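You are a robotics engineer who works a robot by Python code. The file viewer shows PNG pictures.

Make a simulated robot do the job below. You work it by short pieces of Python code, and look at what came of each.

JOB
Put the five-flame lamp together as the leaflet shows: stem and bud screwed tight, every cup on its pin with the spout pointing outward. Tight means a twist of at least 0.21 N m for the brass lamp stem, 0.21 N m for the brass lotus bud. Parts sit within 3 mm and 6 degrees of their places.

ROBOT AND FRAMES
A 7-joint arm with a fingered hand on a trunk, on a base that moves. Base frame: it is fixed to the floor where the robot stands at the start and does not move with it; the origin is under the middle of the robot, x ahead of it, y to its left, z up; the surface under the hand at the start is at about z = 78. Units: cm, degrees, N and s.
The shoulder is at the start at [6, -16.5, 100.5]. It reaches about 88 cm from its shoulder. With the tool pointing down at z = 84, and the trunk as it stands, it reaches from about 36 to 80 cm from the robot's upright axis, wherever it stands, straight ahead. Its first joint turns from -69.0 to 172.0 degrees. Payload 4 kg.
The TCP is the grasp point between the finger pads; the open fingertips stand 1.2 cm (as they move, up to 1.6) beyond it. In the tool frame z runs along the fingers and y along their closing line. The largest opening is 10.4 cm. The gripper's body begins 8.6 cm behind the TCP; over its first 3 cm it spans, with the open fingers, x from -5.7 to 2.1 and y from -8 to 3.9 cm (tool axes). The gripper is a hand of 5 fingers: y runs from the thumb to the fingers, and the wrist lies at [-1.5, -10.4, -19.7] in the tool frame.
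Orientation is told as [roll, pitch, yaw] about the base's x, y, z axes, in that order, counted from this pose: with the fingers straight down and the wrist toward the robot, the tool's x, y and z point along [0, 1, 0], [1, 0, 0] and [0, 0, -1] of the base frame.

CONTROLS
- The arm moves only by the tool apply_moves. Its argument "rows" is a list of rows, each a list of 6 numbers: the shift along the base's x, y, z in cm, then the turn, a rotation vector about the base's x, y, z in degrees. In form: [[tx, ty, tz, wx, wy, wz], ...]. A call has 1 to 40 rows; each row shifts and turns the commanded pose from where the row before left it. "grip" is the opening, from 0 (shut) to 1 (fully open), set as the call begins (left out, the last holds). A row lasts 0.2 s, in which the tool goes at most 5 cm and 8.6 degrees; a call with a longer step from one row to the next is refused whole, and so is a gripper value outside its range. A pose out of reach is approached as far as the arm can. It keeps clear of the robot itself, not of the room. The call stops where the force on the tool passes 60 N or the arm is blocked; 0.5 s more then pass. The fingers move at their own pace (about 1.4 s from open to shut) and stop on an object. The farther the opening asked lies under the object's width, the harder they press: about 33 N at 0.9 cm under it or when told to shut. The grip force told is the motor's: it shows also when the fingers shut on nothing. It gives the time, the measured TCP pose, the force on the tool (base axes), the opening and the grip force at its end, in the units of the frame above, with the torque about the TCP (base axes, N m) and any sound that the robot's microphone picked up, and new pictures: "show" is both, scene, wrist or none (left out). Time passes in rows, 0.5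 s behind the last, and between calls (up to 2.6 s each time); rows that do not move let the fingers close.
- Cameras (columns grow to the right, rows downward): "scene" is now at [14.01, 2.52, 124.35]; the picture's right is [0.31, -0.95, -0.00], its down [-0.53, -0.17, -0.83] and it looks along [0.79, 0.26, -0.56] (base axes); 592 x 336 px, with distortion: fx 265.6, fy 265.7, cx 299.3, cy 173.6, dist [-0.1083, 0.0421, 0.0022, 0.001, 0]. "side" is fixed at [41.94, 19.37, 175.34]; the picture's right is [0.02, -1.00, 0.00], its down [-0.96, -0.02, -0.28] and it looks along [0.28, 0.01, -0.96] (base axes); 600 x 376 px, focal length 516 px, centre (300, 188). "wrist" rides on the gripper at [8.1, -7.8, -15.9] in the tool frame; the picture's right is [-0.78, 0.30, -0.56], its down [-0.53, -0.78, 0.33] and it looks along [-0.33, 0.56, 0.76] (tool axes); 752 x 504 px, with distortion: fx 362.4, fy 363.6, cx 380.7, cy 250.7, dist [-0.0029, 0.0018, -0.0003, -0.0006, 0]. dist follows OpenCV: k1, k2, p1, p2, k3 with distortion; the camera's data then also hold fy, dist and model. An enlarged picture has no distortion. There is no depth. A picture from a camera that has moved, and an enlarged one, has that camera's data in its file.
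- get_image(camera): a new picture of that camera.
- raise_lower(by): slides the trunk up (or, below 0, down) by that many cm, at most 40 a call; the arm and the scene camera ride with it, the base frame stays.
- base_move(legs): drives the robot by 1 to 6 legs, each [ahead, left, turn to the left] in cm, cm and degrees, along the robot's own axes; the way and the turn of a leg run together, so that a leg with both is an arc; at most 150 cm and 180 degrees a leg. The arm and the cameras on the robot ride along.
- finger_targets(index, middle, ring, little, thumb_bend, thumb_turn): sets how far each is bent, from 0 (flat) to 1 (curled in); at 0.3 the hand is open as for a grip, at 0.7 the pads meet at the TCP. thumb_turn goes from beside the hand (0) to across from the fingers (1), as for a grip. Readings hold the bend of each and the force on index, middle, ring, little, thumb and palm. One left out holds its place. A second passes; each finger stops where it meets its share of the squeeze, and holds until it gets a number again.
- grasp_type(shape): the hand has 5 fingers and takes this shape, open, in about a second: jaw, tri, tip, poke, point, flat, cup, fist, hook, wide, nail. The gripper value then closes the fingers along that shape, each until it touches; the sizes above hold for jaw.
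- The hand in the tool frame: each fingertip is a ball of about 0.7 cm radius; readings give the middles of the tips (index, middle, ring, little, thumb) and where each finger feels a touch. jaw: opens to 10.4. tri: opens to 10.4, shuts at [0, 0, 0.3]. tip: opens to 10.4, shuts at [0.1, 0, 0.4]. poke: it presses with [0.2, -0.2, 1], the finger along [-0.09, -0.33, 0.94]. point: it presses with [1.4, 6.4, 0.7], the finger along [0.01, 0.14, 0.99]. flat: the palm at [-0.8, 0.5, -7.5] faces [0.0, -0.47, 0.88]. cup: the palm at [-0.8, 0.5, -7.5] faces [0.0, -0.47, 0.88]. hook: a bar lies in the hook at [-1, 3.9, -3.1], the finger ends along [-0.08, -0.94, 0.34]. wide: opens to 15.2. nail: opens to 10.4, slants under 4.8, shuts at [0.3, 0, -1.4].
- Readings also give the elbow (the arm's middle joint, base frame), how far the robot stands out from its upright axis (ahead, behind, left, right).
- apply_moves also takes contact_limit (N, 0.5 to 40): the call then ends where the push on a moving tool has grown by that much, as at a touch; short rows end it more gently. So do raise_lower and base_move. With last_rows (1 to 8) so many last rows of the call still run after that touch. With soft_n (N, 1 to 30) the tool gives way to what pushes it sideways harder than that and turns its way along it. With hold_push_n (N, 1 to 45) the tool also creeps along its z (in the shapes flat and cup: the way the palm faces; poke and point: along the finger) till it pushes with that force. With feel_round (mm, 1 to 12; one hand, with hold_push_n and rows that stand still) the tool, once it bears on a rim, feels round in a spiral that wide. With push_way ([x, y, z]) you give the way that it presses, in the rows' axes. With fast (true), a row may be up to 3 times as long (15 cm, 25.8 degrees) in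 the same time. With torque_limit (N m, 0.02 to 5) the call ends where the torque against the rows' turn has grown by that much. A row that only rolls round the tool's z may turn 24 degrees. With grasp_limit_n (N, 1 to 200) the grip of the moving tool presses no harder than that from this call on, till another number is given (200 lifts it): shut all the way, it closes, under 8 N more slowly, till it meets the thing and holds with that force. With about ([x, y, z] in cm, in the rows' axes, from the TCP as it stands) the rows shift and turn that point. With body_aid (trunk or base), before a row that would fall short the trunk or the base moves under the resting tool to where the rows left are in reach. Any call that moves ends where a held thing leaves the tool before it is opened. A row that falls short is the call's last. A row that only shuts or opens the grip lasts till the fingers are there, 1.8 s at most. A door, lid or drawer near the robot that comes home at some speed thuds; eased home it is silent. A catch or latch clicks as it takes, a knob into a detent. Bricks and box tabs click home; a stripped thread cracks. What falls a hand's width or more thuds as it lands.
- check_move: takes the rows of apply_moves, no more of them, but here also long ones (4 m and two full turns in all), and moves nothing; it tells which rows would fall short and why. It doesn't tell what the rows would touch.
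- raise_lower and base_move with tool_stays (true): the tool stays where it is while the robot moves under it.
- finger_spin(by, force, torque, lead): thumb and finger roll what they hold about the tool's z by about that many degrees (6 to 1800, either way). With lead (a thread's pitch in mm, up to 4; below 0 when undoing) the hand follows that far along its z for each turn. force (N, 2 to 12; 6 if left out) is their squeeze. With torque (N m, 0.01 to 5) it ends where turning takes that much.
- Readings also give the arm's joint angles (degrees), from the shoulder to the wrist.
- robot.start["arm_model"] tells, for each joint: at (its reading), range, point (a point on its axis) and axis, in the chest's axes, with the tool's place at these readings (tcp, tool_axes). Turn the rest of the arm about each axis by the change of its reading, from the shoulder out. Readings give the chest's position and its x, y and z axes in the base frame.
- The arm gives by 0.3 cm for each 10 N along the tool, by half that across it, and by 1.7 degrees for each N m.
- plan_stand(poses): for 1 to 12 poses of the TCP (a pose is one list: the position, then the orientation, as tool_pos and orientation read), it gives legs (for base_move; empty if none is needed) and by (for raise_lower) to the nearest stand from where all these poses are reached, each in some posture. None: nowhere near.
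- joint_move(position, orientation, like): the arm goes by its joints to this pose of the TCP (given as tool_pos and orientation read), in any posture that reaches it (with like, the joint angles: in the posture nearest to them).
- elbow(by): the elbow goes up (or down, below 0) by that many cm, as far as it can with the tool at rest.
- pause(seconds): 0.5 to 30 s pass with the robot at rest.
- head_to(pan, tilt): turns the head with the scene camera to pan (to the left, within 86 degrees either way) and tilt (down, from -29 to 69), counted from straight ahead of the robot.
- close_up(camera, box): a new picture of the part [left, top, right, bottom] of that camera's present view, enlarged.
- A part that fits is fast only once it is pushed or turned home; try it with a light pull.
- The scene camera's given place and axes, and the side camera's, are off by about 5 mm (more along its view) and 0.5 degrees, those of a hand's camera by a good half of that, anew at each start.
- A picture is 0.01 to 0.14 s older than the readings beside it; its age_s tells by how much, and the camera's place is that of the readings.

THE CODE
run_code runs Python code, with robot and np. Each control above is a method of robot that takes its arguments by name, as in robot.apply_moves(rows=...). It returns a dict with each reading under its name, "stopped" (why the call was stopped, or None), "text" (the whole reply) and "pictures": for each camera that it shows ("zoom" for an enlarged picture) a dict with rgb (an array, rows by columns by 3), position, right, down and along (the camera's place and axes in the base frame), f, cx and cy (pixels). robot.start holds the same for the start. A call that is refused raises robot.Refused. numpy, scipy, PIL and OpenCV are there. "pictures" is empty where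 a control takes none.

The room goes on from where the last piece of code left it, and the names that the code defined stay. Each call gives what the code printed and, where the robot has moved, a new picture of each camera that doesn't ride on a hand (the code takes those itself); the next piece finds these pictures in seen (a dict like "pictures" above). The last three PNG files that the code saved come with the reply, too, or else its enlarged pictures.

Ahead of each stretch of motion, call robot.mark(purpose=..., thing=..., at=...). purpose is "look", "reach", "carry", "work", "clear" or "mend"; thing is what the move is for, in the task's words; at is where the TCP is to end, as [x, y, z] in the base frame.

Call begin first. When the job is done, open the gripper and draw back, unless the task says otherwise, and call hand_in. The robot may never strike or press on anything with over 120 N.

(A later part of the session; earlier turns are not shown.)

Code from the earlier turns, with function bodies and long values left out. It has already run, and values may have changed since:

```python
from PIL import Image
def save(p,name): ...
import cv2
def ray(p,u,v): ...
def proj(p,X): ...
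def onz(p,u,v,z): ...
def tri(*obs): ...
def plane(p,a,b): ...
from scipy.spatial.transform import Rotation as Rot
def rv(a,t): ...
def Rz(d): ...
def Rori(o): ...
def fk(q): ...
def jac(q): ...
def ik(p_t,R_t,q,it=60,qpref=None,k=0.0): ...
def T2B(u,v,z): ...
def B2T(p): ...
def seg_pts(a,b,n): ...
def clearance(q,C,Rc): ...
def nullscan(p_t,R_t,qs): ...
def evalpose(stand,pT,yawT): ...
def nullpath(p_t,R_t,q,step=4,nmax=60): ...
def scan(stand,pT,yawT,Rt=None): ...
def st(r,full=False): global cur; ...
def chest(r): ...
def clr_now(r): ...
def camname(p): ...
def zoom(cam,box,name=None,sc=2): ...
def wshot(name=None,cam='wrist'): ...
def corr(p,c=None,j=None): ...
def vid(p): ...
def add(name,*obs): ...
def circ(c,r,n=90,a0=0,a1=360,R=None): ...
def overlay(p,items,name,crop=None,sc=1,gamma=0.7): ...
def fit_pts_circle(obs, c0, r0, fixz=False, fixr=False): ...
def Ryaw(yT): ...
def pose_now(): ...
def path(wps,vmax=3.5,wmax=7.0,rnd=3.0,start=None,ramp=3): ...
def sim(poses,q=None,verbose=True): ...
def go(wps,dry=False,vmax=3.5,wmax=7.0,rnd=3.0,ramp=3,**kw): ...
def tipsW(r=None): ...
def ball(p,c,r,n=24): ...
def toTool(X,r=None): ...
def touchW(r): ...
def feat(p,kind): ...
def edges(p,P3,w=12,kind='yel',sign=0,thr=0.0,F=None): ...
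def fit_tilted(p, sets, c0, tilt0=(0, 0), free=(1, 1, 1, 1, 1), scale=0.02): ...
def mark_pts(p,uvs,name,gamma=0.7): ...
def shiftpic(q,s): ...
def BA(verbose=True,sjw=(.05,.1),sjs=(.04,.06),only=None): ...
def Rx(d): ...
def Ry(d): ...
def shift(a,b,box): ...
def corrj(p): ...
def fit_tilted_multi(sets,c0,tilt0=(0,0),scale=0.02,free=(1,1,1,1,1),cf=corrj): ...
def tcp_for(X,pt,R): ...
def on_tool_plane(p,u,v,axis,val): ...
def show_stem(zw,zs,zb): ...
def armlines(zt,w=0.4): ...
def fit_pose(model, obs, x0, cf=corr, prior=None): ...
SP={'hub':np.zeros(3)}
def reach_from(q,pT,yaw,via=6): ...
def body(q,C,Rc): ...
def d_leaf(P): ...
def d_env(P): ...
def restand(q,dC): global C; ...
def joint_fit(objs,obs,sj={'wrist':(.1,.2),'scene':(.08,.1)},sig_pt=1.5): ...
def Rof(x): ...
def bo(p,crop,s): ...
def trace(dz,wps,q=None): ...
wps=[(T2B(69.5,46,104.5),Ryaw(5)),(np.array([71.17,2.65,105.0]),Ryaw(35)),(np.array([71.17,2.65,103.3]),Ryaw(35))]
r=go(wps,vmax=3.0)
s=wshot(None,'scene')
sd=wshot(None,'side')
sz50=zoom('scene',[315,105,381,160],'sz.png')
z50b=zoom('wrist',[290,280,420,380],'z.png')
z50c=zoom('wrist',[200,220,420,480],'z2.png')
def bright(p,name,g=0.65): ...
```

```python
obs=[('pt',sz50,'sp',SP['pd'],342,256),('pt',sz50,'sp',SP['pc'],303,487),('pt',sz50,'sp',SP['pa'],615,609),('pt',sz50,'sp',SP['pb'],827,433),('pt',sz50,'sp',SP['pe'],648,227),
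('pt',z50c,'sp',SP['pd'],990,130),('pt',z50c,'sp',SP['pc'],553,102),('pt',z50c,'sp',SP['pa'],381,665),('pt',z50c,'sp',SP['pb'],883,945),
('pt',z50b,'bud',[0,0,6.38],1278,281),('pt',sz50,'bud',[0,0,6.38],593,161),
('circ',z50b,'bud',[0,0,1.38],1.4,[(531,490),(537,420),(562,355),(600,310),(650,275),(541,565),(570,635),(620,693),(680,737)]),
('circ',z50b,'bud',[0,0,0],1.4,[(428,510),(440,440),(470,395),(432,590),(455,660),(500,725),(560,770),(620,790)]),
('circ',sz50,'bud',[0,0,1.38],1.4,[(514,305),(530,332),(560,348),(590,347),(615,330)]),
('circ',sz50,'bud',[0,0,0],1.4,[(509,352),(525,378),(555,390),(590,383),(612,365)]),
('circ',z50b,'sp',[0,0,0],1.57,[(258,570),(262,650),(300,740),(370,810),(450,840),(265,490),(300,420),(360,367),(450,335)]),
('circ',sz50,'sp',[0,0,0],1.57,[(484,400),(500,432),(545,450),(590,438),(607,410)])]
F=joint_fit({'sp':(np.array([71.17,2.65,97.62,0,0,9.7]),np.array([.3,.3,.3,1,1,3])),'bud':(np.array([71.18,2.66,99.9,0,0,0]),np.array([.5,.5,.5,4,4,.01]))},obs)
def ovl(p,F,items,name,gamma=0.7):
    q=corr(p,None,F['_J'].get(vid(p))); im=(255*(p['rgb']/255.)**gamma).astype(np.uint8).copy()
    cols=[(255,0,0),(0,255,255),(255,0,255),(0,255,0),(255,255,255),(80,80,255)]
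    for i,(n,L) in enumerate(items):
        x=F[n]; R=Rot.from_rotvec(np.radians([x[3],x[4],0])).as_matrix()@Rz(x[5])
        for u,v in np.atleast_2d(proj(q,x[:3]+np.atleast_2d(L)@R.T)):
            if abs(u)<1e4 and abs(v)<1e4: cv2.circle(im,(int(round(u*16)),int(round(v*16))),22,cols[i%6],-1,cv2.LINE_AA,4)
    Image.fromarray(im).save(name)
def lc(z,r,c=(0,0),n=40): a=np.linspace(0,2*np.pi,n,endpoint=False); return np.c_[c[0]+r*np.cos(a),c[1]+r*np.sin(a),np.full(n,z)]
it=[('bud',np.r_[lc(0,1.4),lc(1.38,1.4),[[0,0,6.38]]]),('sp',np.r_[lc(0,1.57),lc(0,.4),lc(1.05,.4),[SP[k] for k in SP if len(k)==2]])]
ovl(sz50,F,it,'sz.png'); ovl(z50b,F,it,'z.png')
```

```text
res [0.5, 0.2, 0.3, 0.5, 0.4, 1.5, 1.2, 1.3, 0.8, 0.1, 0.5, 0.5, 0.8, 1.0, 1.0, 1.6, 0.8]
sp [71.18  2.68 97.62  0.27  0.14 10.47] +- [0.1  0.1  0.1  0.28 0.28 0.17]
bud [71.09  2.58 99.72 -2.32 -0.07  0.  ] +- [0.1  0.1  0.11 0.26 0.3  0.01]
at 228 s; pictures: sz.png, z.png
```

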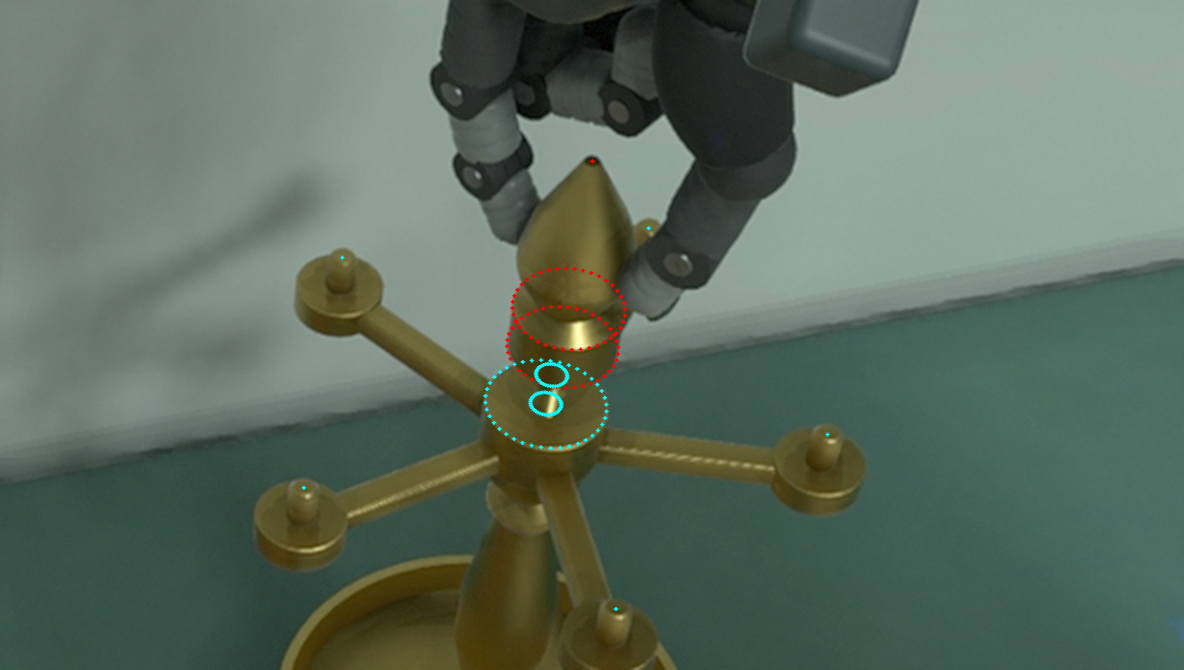

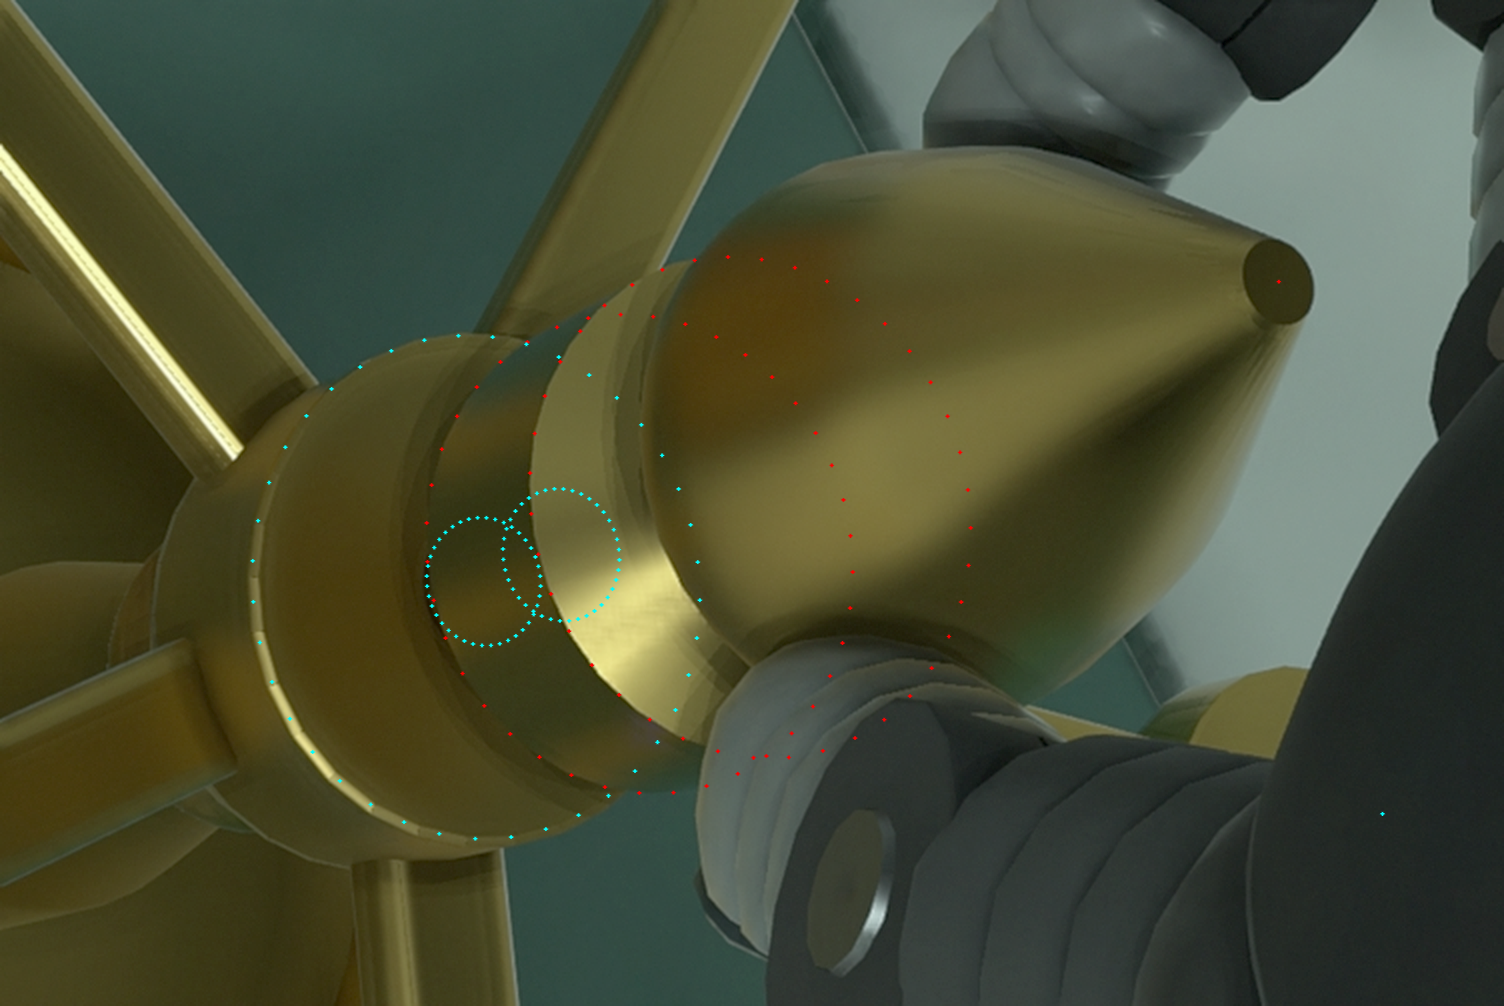

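```python
rows=[[0.09,0.10,-0.3,0,0,0]]+[[0,0,-0.3,0,0,0]]*2+[[0,0,-0.15,0,0,0]]*3+[[0,-0.03,-0.15,0,0,0]]*3+[[0,0,-0.12,0,0,0]]*3
r=st(robot.apply_moves(rows=rows,contact_limit=3.5))
print(r['fingertips'])
sz51=zoom('scene',[315,105,381,160]); bright(sz51,'sz.png',0.75)
z51=zoom('wrist',[290,280,420,380]); bright(z51,'z.png')
```

```text
t 229.9 stop stopped in row 7: the force on the tool changed by as much as was asked; the commanded pose now lies on the row's line, as far along as the tool got pos [71.44, 2.87, 102.26] T [ 66.38  26.55 102.26] ori [0.0, -0.1, 15.2] F [0.5, 1.0, 0.5] M [-0.01, 0.01, 0.01] gap 2.5 gf 12.0
   q [74.3, 55.2, -89.4, 71.0, 101.8, -41.0, -27.4] elbowT [ 27.91  12.96 130.57] ff [10.1, 0.1, 0.0, 0.0, 10.0, 0.1] clr 12.6
   extra {'touch': [[0.04, 1.33, 0.45], None, None, None, [0.03, -1.46, 0.43]], "joints allow a turn about the tool's z of": [160.0, -50.0], 'stopped in row 7': "the force on the tool changed by as much as was asked; the commanded pose now lies on the row's line, as far along as the tool got"}
[[0.01, 1.79, 0.22], [-0.85, -0.26, -5.94], [-2.45, -0.29, -6.63], [-3.73, -0.5, -7.11], [-0.01, -2.0, 0.29]]
at 230 s; pictures: scene, side, sz.png, z.png
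```

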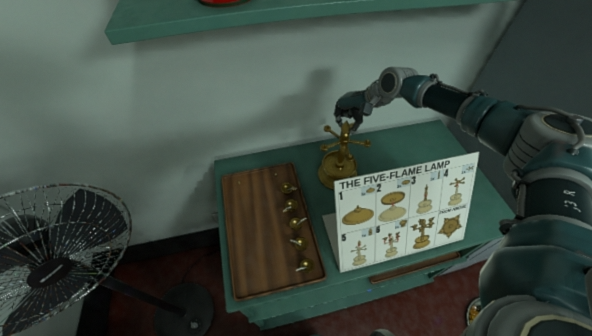

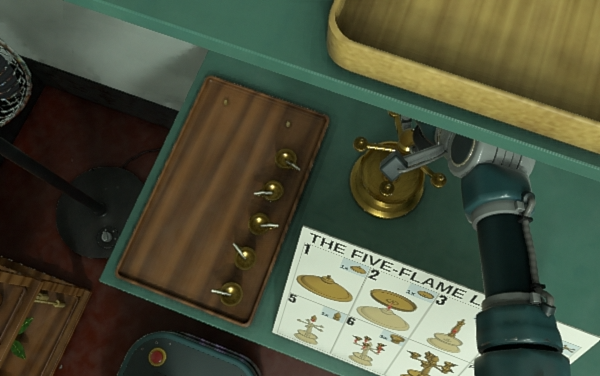

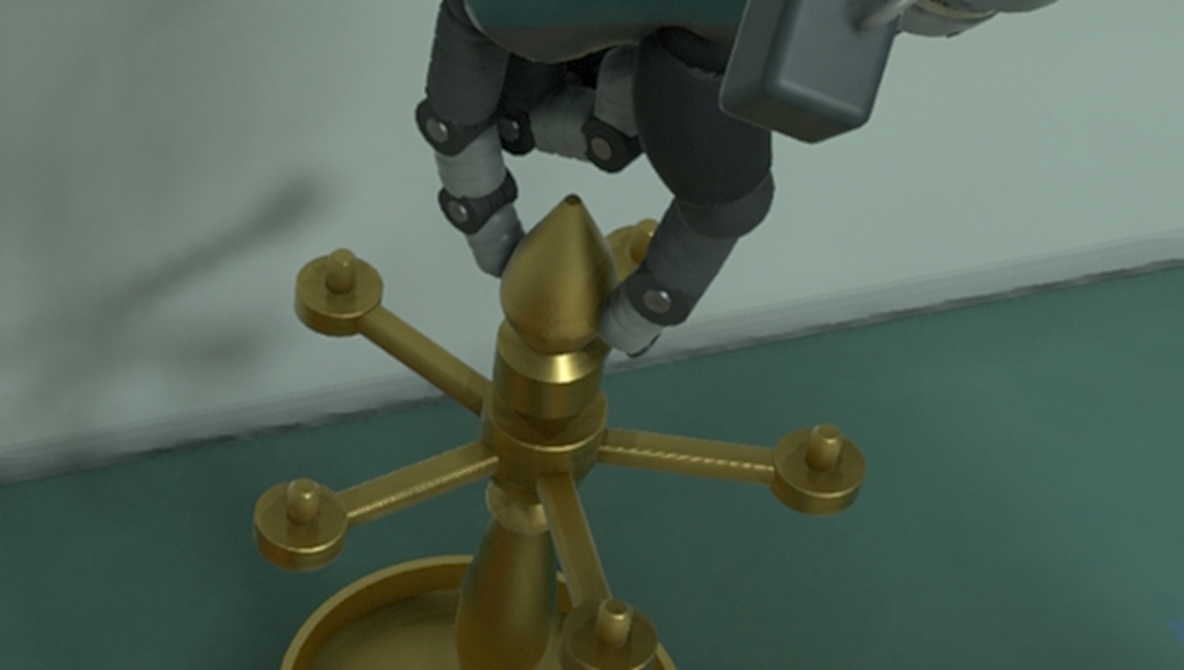

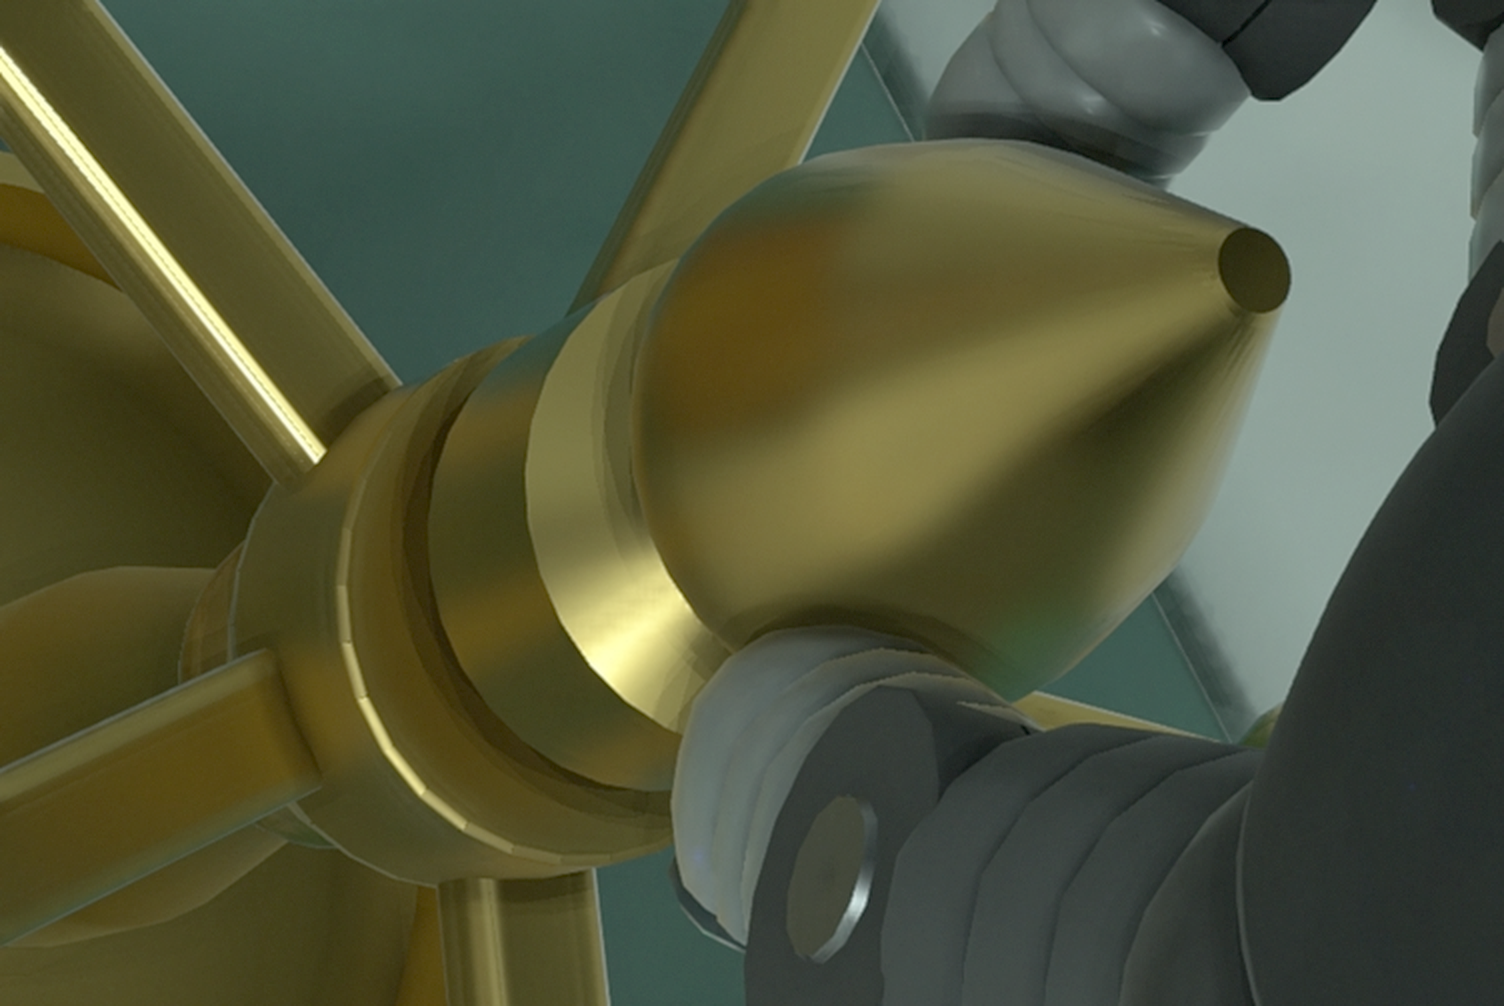

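```python
z51c=zoom('wrist',[200,220,420,480]); bright(z51c,'z2.png')
obs=[('pt',sz51,'sp',SP['pd'],342,256),('pt',sz51,'sp',SP['pc'],303,487),('pt',sz51,'sp',SP['pa'],615,609),('pt',sz51,'sp',SP['pb'],827,433),('pt',sz51,'sp',SP['pe'],648,227),
('pt',z51,'bud',[0,0,6.38],1254,269),('pt',sz51,'bud',[0,0,6.38],572,200),
('circ',z51,'bud',[0,0,1.38],1.4,[(526,490),(532,420),(558,350),(600,298),(650,268),(537,565),(566,632),(612,688),(672,731)]),
('circ',z51,'bud',[0,0,0],1.4,[(429,510),(441,440),(470,395),(433,590),(456,660),(500,724),(560,768),(620,789)]),
('circ',z51,'sp',[0,0,0],1.57,[(342,590),(347,660),(378,740),(425,798),(500,846),(560,860),(350,520),(380,445),(440,378),(520,340)]),
('circ',sz51,'sp',[0,0,0],1.57,[(484,400),(500,432),(545,450),(590,438),(607,410)])]
F1=joint_fit({'sp':(F['sp'],np.array([.1,.1,.1,.3,.3,1])),'bud':(np.array([71.18,2.66,98.5,0,0,0]),np.array([.5,.5,.5,4,4,.01]))},obs)
ovl(sz51,F1,it,'sz.png'); ovl(z51,F1,it,'z.png')
print(F1['bud'][:3]-F1['sp'][:3])
```

```text
res [0.3, 0.3, 0.1, 0.6, 0.2, 0.3, 0.4, 0.6, 0.8, 0.8, 0.8]
sp [71.15  2.69 97.6   0.18 -0.02 10.45] +- [0.07 0.07 0.08 0.22 0.23 0.19]
bud [71.2   2.82 98.62 -3.7  -0.87  0.  ] +- [0.08 0.07 0.11 0.27 0.33 0.01]
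[0.05 0.13 1.02]
at 230 s; pictures: z2.png, sz.png, z.png
```

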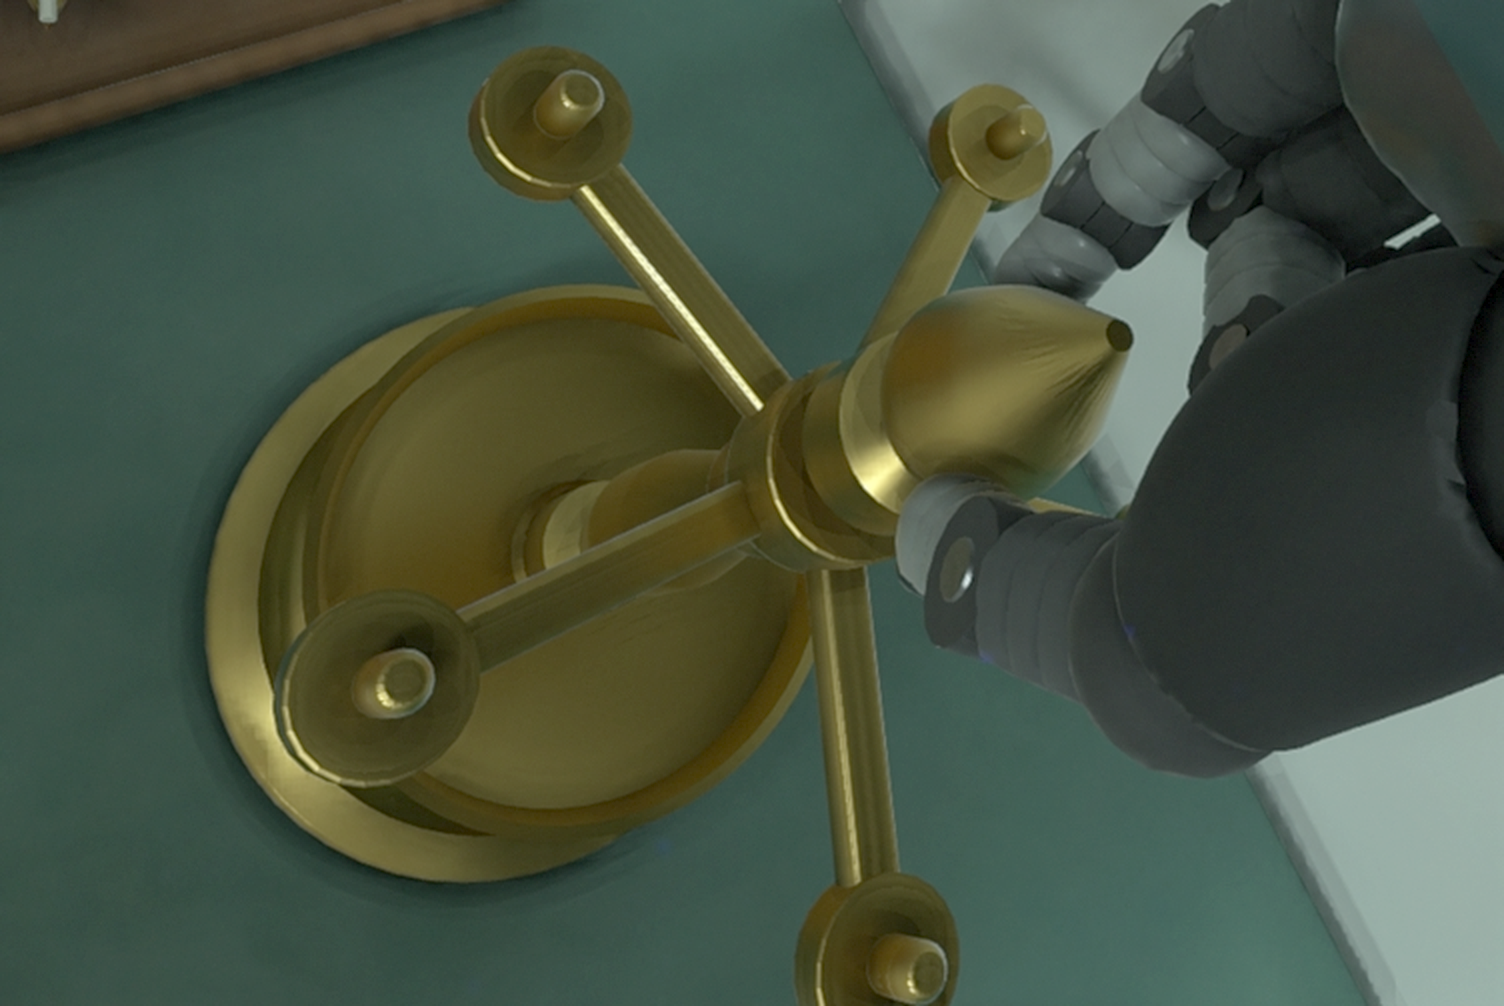

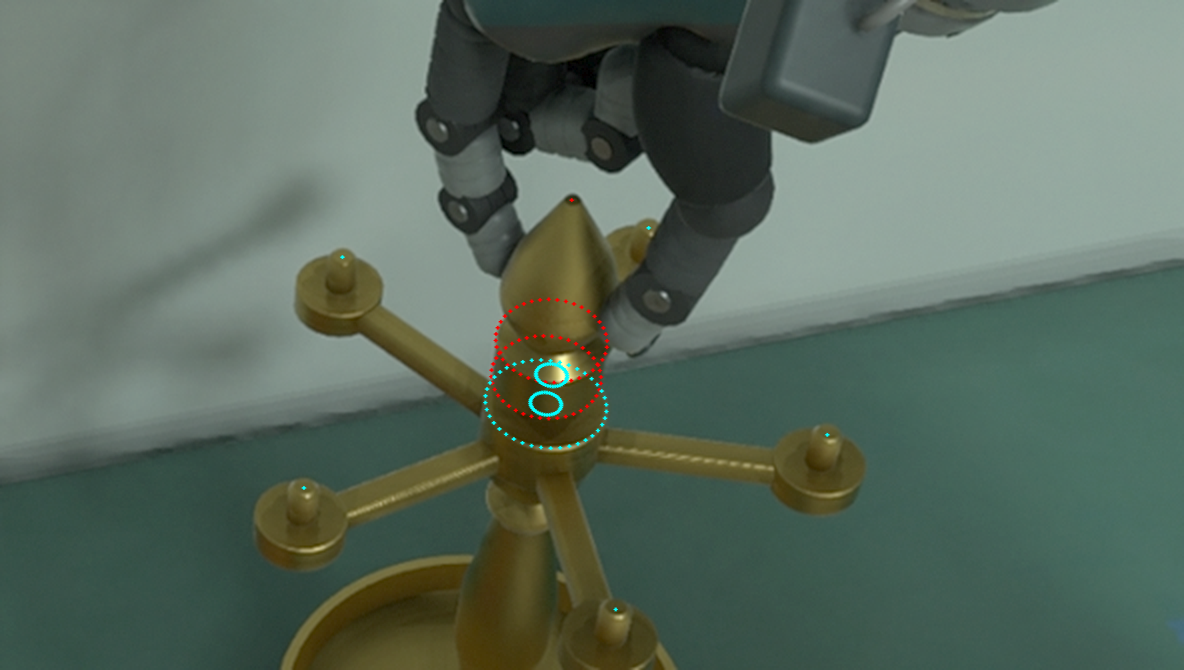

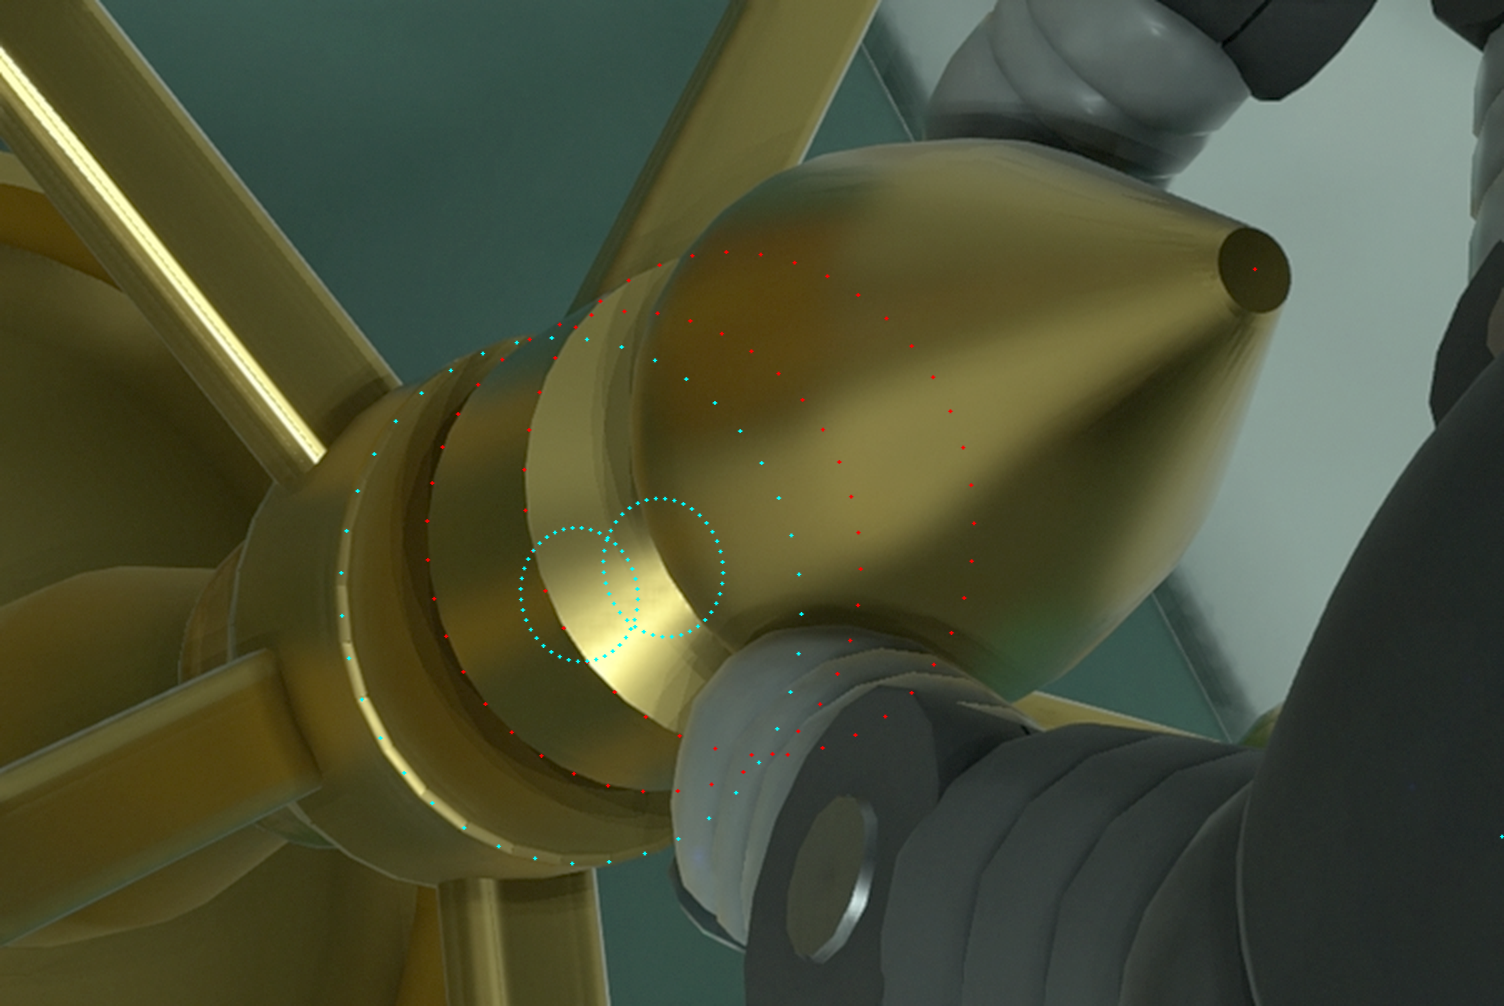

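```python
robot.mark(purpose="work",thing="brass lotus bud",at=[71.3,2.55,101.6])
rows=[[-0.005,-0.045,0,0,0,0]]*7+[[0]*6]*2
r=st(robot.apply_moves(rows=rows,hold_push_n=2))
print(r['fingertips'])
sz52=zoom('scene',[315,105,381,160]); bright(sz52,'sz.png',0.75)
z52=zoom('wrist',[290,280,420,380]); bright(z52,'z.png')
```

```text
t 231.9 stop None pos [71.31, 2.66, 102.35] T [ 66.33  26.31 102.35] ori [0.0, -0.1, 15.2] F [1.4, 0.7, 0.5] M [0.03, -0.01, 0.01] gap 2.5 gf 11.2
   q [74.1, 55.3, -89.1, 70.6, 102.3, -41.1, -28.1] elbowT [ 27.9   12.68 130.43] ff [10.6, 0.0, 0.0, 0.0, 9.7, 0.0] clr 12.6
   extra {'mean force': [0.54, 0.89, -0.09], 'touch': [[0.1, 1.44, 0.37], None, None, None, [0.04, -1.47, 0.38]], "joints allow a turn about the tool's z of": [160.0, -50.0]}
[[0.01, 1.79, 0.22], [-0.85, -0.26, -5.94], [-2.45, -0.29, -6.63], [-3.73, -0.5, -7.11], [-0.01, -2.0, 0.29]]
at 232 s; pictures: scene, side, sz.png, z.png
```

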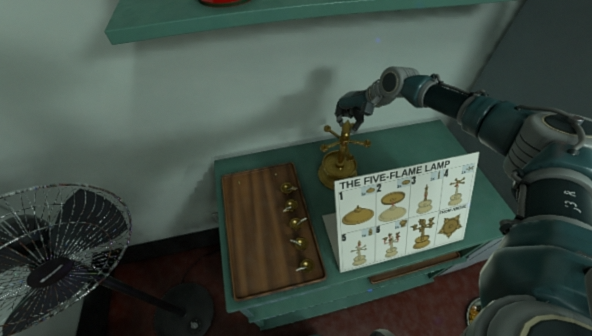

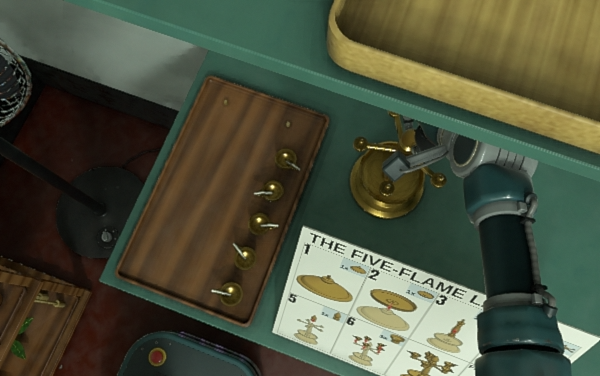

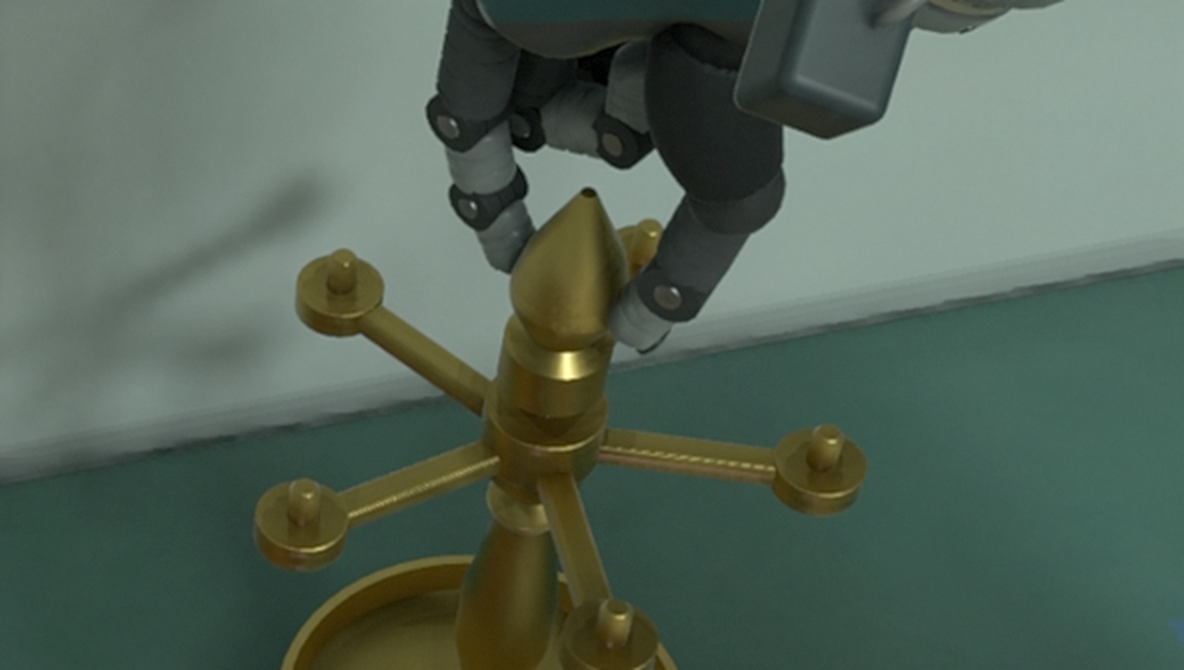

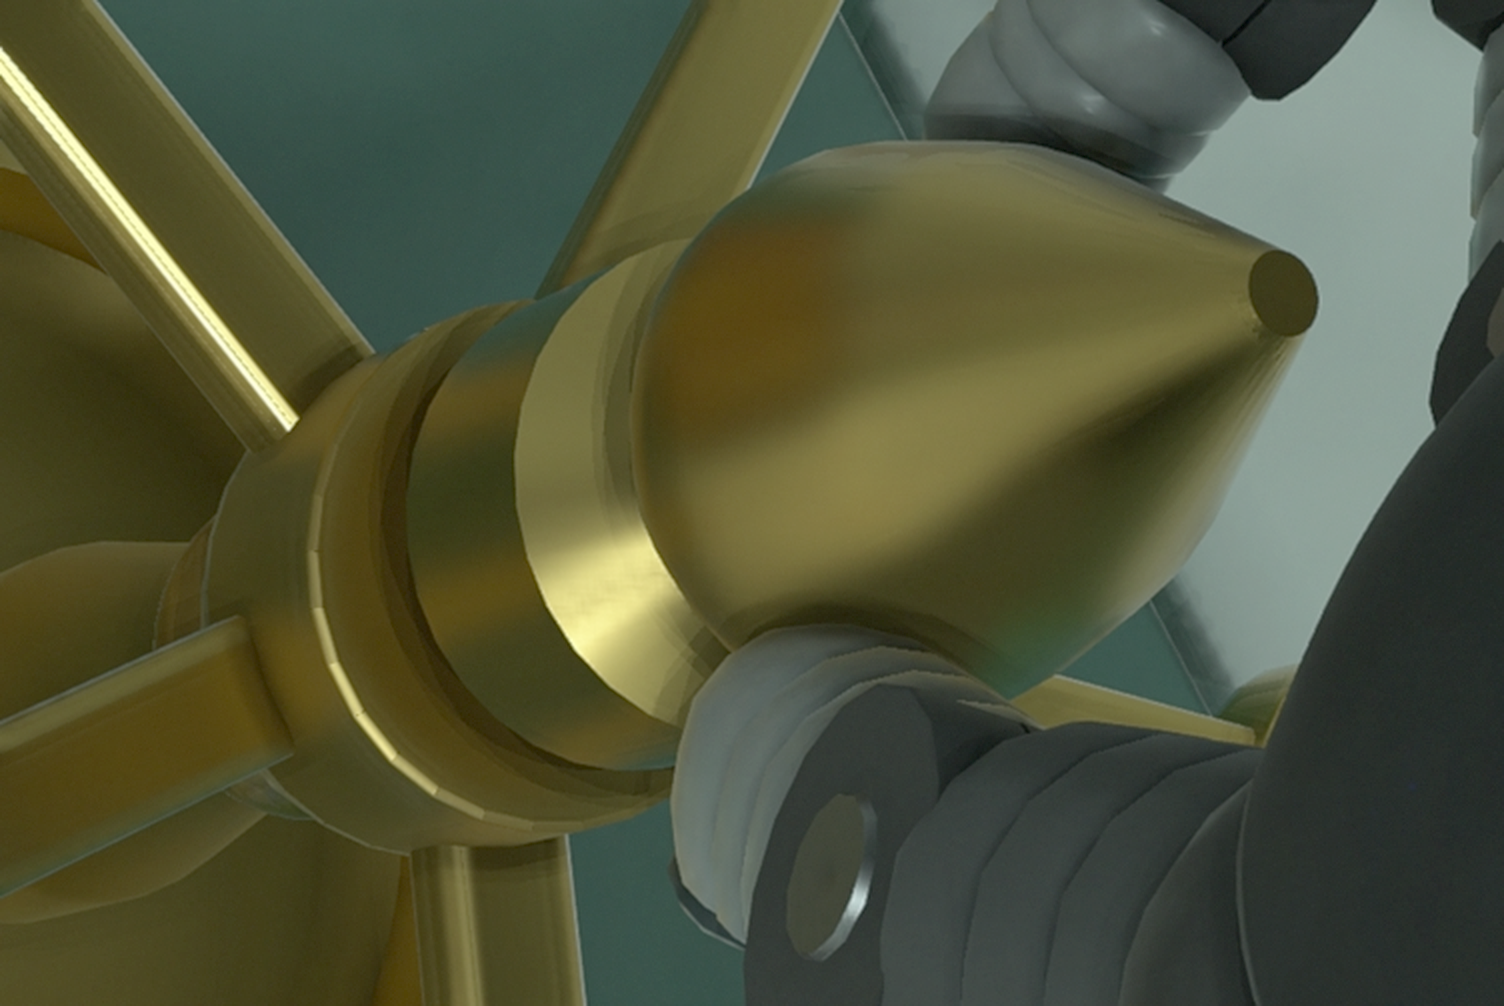

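```python
def refine(p,F,obj,z,r,a0,a1,n=14,w=5,c=(0,0)):
    """edge points near the predicted circle (angles in the object's frame)"""
    q=corr(p,None,F['_J'].get(vid(p))); x=F[obj]; R=Rof(x)
    a=np.radians(np.linspace(a0,a1,n)); L=np.c_[c[0]+r*np.cos(a),c[1]+r*np.sin(a),np.full(n,z)]; L2=np.c_[c[0]+r*np.cos(a+.01),c[1]+r*np.sin(a+.01),np.full(n,z)]
    A=proj(q,x[:3]+L@R.T); B=proj(q,x[:3]+L2@R.T)-A; B/=np.linalg.norm(B,axis=1)[:,None]; N=np.c_[B[:,1],-B[:,0]]
    from scipy.ndimage import map_coordinates,gaussian_filter
    im=gaussian_filter(np.sqrt(p['rgb'].astype(float)),(1.2,1.2,0)); s=np.arange(-w,w+.01,.25); out=[]
    for a_,b_,n_ in zip(A,B,N):
        pr=0
        for t in (-4,-2,0,2,4):
            P=a_+t*b_+s[:,None]*n_; pr=pr+np.stack([map_coordinates(im[:,:,k],[P[:,1],P[:,0]],order=1) for k in range(3)],1)
        g=np.linalg.norm(np.gradient(pr,axis=0),axis=1); i=g.argmax()
        if 0<i<len(s)-1: out.append(tuple(a_+s[i]*n_))
    return out
z52c=zoom('wrist',[200,220,420,480]); bright(z52c,'z2.png')
obs=[('pt',sz52,'sp',SP['pd'],342,256),('pt',sz52,'sp',SP['pc'],304,487),('pt',sz52,'sp',SP['pa'],616,609),('pt',sz52,'sp',SP['pb'],828,433),('pt',sz52,'sp',SP['pe'],649,227),
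('pt',z52,'bud',[0,0,6.38],1283,293),('pt',sz52,'bud',[0,0,6.38],588,193),
('circ',z52,'bud',[0,0,1.38],1.4,[(515,470),(522,400),(548,335),(590,283),(640,252),(527,550),(556,618),(604,676),(668,720)]),
('circ',z52,'bud',[0,0,0],1.4,[(408,490),(420,420),(450,372),(412,570),(436,640),(480,702),(540,747),(600,766)]),
('circ',z52,'sp',[0,0,0],1.57,[(314,555),(319,625),(350,705),(397,763),(472,811),(532,825),(322,485),(352,410),(412,343),(492,305)]),
('circ',sz52,'sp',[0,0,0],1.57,[(485,400),(501,432),(546,450),(591,438),(608,410)])]
F2=joint_fit({'sp':(F['sp'],np.array([.1,.1,.1,.3,.3,1])),'bud':(np.array([71.18,2.66,98.5,0,0,0]),np.array([.5,.5,.5,4,4,.01]))},obs)
obs2=obs[:7]+[obs[9],obs[10],('circ',z52,'bud',[0,0,1.38],1.4,refine(z52,F2,'bud',1.38,1.4,70,200)),('circ',z52,'bud',[0,0,0],1.4,refine(z52,F2,'bud',0,1.4,80,220)),
 ('circ',sz52,'bud',[0,0,1.38],1.4,refine(sz52,F2,'bud',1.38,1.4,60,210,w=3)),('circ',sz52,'bud',[0,0,0],1.4,refine(sz52,F2,'bud',0,1.4,60,210,w=3))]
F2=joint_fit({'sp':(F['sp'],np.array([.1,.1,.1,.3,.3,1])),'bud':(np.array([71.18,2.66,98.5,0,0,0]),np.array([.5,.5,.5,4,4,.01]))},obs2)
ovl(sz52,F2,it,'sz.png'); ovl(z52,F2,it,'z.png')
print(F2['bud'][:3]-F2['sp'][:3])
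```

```text
res [0.4, 0.3, 0.2, 0.6, 0.2, 0.2, 0.7, 0.5, 0.6, 0.8, 0.8]
sp [71.17  2.69 97.62  0.2  -0.02 10.5 ] +- [0.07 0.07 0.08 0.22 0.23 0.2 ]
bud [71.22  2.73 98.56 -0.07 -0.43 -0.  ] +- [0.08 0.07 0.11 0.29 0.34 0.01]
res [0.4, 0.3, 0.2, 0.6, 0.2, 0.1, 0.4, 0.8, 0.8, 0.3, 0.1, 0.4, 0.5]
sp [71.17  2.69 97.63  0.2  -0.02 10.5 ] +- [0.07 0.07 0.07 0.22 0.23 0.2 ]
bud [71.19  2.74 98.63 -0.27 -0.61 -0.  ] +- [0.07 0.07 0.08 0.23 0.26 0.01]
[0.02 0.06 1.  ]
at 232 s; pictures: z2.png, sz.png, z.png
```

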